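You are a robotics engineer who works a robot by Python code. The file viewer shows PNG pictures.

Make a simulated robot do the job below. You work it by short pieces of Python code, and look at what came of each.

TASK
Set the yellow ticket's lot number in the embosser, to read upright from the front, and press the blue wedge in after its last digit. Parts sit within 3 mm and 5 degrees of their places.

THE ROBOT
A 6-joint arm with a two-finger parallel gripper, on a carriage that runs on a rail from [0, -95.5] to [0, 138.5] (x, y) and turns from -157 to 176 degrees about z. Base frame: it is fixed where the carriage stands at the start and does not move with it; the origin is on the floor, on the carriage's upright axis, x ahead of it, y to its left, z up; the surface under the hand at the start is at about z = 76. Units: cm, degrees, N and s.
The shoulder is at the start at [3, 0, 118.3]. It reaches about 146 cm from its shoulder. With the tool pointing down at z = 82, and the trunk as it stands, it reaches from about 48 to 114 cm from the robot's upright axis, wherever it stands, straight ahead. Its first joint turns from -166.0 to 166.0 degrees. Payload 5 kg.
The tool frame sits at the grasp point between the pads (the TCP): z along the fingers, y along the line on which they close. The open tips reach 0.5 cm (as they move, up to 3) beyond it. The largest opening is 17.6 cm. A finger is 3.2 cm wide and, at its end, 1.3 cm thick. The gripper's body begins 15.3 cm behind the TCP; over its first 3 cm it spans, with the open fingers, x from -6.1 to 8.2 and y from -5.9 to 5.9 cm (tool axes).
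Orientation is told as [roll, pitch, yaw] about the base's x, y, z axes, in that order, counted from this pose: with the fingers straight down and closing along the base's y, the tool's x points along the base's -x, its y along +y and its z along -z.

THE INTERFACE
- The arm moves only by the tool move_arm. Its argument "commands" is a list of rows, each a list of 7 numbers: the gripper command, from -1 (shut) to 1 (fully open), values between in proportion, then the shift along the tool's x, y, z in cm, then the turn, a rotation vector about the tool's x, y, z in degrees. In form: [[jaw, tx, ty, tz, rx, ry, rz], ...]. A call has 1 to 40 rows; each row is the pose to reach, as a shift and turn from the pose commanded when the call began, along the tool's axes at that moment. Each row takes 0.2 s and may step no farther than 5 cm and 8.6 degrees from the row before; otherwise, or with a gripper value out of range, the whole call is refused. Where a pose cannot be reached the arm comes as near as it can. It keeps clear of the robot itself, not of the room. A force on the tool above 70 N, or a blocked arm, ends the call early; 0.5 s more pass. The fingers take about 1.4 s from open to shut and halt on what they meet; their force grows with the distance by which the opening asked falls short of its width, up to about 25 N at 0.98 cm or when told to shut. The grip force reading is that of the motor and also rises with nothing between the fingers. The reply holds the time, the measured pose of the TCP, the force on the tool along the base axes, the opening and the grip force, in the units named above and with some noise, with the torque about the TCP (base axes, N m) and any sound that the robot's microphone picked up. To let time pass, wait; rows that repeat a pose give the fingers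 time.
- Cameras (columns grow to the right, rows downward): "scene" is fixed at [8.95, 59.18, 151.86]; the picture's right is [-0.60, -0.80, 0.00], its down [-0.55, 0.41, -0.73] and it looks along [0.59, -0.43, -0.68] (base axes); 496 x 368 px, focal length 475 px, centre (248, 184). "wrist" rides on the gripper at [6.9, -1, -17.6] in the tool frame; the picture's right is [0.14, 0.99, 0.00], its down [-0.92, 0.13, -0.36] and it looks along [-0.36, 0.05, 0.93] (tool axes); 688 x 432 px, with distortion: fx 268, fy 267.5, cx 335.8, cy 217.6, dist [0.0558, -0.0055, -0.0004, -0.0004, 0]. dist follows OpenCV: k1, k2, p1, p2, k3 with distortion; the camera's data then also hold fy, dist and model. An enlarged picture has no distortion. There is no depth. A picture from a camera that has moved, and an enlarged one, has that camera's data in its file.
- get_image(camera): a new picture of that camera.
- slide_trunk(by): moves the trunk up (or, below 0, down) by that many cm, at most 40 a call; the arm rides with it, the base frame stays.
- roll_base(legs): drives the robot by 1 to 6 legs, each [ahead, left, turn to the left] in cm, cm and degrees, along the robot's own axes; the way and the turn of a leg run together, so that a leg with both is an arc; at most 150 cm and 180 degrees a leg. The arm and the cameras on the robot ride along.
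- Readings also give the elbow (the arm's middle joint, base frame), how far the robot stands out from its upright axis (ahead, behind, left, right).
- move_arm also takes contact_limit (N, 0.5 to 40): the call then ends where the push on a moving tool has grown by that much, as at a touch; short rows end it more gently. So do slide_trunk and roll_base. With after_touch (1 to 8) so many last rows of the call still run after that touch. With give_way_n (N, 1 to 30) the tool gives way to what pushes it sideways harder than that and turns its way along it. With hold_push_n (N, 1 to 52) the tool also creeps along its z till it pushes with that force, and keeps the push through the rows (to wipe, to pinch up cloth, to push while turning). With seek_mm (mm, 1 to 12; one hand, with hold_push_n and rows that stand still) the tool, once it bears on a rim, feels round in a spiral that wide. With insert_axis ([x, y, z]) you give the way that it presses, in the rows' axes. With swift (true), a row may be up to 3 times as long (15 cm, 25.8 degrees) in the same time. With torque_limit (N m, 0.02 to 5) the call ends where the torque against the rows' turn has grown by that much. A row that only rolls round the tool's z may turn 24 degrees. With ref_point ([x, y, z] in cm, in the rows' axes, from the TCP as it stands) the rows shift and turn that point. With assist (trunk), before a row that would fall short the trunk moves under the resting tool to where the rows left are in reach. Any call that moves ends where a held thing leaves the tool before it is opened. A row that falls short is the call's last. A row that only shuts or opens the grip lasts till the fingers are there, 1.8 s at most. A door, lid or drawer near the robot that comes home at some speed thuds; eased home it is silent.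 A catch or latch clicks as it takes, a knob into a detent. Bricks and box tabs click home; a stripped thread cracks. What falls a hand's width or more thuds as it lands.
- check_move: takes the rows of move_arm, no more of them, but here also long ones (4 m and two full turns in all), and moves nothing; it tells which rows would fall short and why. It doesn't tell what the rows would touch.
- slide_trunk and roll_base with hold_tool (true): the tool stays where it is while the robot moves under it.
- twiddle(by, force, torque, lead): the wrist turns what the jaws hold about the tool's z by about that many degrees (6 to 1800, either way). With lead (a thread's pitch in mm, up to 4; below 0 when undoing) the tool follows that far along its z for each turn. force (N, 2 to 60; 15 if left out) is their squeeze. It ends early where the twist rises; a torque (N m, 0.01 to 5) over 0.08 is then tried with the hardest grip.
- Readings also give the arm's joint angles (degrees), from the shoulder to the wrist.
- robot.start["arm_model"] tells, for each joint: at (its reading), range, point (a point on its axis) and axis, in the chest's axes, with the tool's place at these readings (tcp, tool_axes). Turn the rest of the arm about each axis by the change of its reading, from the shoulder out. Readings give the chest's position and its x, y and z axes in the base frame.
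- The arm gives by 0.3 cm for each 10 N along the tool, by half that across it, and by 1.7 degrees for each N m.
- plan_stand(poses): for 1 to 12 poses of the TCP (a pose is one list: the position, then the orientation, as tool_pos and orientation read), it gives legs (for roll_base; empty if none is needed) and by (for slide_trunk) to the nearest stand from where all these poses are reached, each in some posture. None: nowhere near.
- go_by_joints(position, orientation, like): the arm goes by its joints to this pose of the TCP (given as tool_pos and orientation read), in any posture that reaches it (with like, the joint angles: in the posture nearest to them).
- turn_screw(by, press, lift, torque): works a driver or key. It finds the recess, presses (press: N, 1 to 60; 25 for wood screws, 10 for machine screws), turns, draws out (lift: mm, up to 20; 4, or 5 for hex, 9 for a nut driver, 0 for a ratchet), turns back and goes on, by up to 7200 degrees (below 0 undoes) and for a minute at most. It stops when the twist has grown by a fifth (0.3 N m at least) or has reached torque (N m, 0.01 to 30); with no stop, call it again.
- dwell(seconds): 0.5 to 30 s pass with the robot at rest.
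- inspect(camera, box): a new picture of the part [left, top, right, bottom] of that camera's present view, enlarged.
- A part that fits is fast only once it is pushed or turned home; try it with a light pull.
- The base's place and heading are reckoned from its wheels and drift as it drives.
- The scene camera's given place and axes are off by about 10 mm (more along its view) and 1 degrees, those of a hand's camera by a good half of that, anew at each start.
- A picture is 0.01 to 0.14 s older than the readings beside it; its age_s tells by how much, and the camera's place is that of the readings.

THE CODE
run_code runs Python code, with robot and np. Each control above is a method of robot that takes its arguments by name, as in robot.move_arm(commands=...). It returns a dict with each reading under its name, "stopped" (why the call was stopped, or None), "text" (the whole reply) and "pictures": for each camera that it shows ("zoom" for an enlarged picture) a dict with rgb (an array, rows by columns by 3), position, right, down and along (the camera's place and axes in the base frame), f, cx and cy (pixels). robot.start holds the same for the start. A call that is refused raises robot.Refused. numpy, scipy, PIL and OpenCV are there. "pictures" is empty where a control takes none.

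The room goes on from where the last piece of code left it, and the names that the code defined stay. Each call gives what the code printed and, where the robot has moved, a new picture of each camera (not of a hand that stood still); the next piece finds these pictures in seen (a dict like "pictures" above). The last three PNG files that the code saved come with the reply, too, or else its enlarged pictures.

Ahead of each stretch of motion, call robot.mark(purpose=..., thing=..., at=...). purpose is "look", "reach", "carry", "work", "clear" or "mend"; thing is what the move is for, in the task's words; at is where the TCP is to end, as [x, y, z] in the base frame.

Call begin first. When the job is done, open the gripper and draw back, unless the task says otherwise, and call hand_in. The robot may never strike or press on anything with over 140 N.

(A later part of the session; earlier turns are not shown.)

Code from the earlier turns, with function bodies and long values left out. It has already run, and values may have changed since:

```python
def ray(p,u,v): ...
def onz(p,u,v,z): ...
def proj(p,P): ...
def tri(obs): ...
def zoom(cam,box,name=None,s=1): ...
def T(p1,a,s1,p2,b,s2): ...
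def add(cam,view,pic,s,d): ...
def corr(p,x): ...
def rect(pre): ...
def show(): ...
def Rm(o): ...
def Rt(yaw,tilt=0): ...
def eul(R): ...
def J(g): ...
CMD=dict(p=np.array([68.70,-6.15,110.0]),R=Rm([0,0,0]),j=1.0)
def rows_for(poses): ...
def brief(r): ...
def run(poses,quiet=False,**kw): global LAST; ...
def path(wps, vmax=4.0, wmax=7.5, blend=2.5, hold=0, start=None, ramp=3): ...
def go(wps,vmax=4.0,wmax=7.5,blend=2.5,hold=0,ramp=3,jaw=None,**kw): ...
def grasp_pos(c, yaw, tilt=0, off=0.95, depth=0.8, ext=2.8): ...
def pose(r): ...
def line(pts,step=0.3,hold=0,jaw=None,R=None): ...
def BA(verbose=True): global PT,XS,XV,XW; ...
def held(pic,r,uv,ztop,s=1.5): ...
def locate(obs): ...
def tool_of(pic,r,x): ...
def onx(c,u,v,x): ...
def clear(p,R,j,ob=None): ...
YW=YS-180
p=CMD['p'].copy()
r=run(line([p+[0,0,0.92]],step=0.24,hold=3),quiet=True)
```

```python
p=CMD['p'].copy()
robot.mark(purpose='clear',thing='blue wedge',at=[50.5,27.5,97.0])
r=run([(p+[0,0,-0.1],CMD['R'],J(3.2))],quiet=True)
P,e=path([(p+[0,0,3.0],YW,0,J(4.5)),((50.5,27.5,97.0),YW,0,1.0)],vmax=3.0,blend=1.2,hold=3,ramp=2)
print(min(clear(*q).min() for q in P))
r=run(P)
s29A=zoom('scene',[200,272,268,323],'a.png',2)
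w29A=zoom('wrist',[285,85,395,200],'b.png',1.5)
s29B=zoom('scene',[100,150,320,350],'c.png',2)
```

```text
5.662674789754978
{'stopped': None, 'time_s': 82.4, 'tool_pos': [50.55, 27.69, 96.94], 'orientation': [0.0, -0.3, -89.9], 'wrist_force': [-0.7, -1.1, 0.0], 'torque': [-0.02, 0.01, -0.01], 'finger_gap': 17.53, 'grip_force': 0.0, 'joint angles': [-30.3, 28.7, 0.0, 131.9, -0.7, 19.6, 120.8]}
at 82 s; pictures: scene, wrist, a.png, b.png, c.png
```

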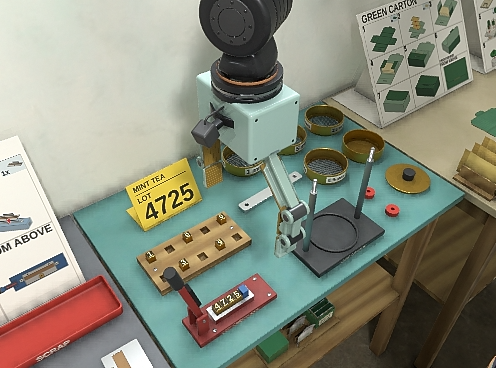

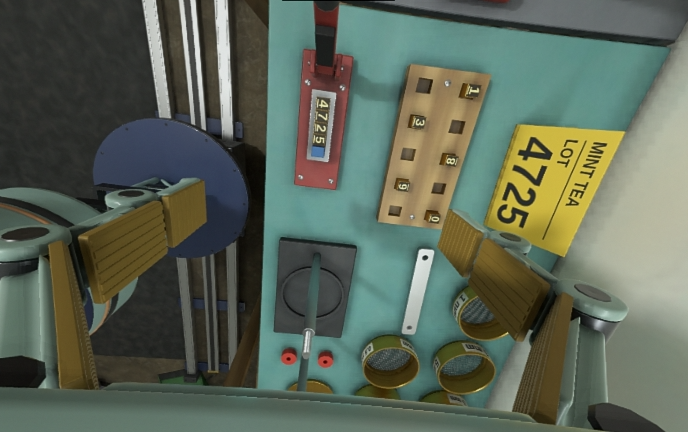

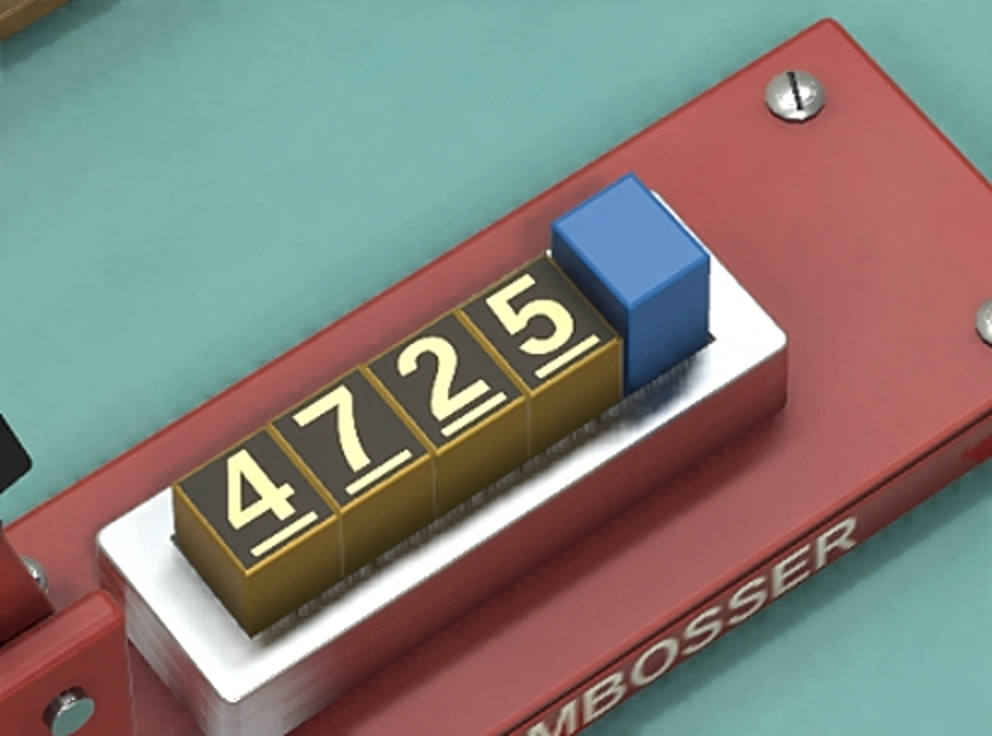

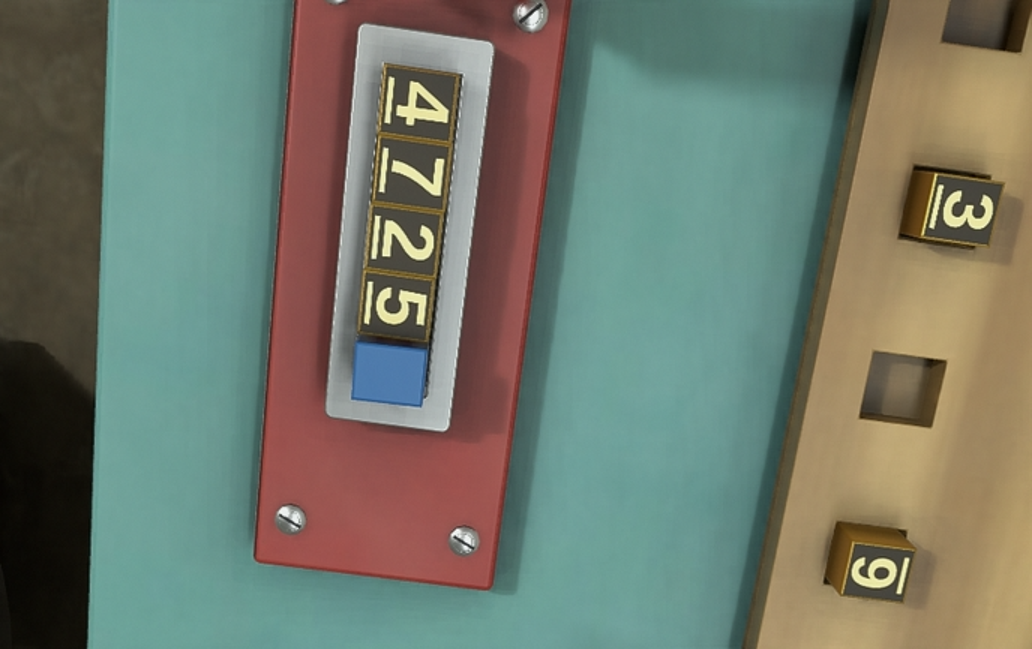

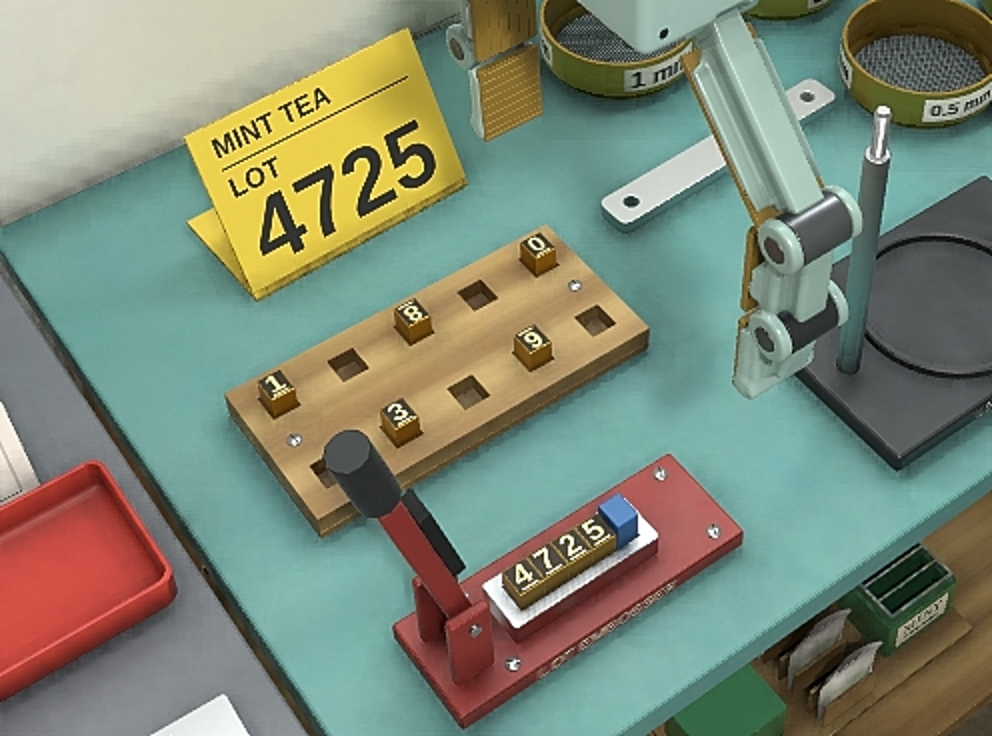

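```python
x=locate([(w29A,1.5,dict(cRF=(290,519),cRB=(464,540)))])
wc=corr(w29A,XW+x);sc=corr(s29A,XS)
for n,a,b in [('w',(630,308),(355,341)),('w',(552,224),(428,348)),('w',(632,173),(423,406)),('w',(710,257),(351,399)),('4',(248,573),(383,63)),('4',(173,485),(462,73)),('5',(548,252),(431,345)),('5',(622,337),(358,337))]:
    print(n,tri([(sc,a[0]/2,a[1]/2),(wc,b[0]/1.5,b[1]/1.5)]))
print('heights on table: digit',rect('d7')[0][2]-PT['b7c'][2],'wedge',rect('w')[0][2]-PT['b7c'][2])
```

```text
loc [ 0.011  0.055  0.02  -0.04   0.008  0.007] cost 0.47
w (array([47.842, 30.175, 80.333]), [0.003, 0.003])
w (array([49.459, 30.205, 80.266]), [0.02, 0.02])
w (array([49.499, 28.919, 80.215]), [0.008, 0.008])
w (array([47.878, 28.895, 80.269]), [0.016, 0.016])
4 (array([47.839, 35.886, 79.856]), [0.0, 0.0])
4 (array([49.501, 35.893, 79.688]), [0.03, 0.03])
5 (array([49.516, 30.209, 79.617]), [0.003, 0.003])
5 (array([47.879, 30.224, 79.733]), [0.04, 0.04])
heights on table: digit 2.434827659008093 wedge 2.9249819382488766
at 82 s; pictures: none, as the robot has not moved
```

Request:
hand_in()

```text
Handed in.
```

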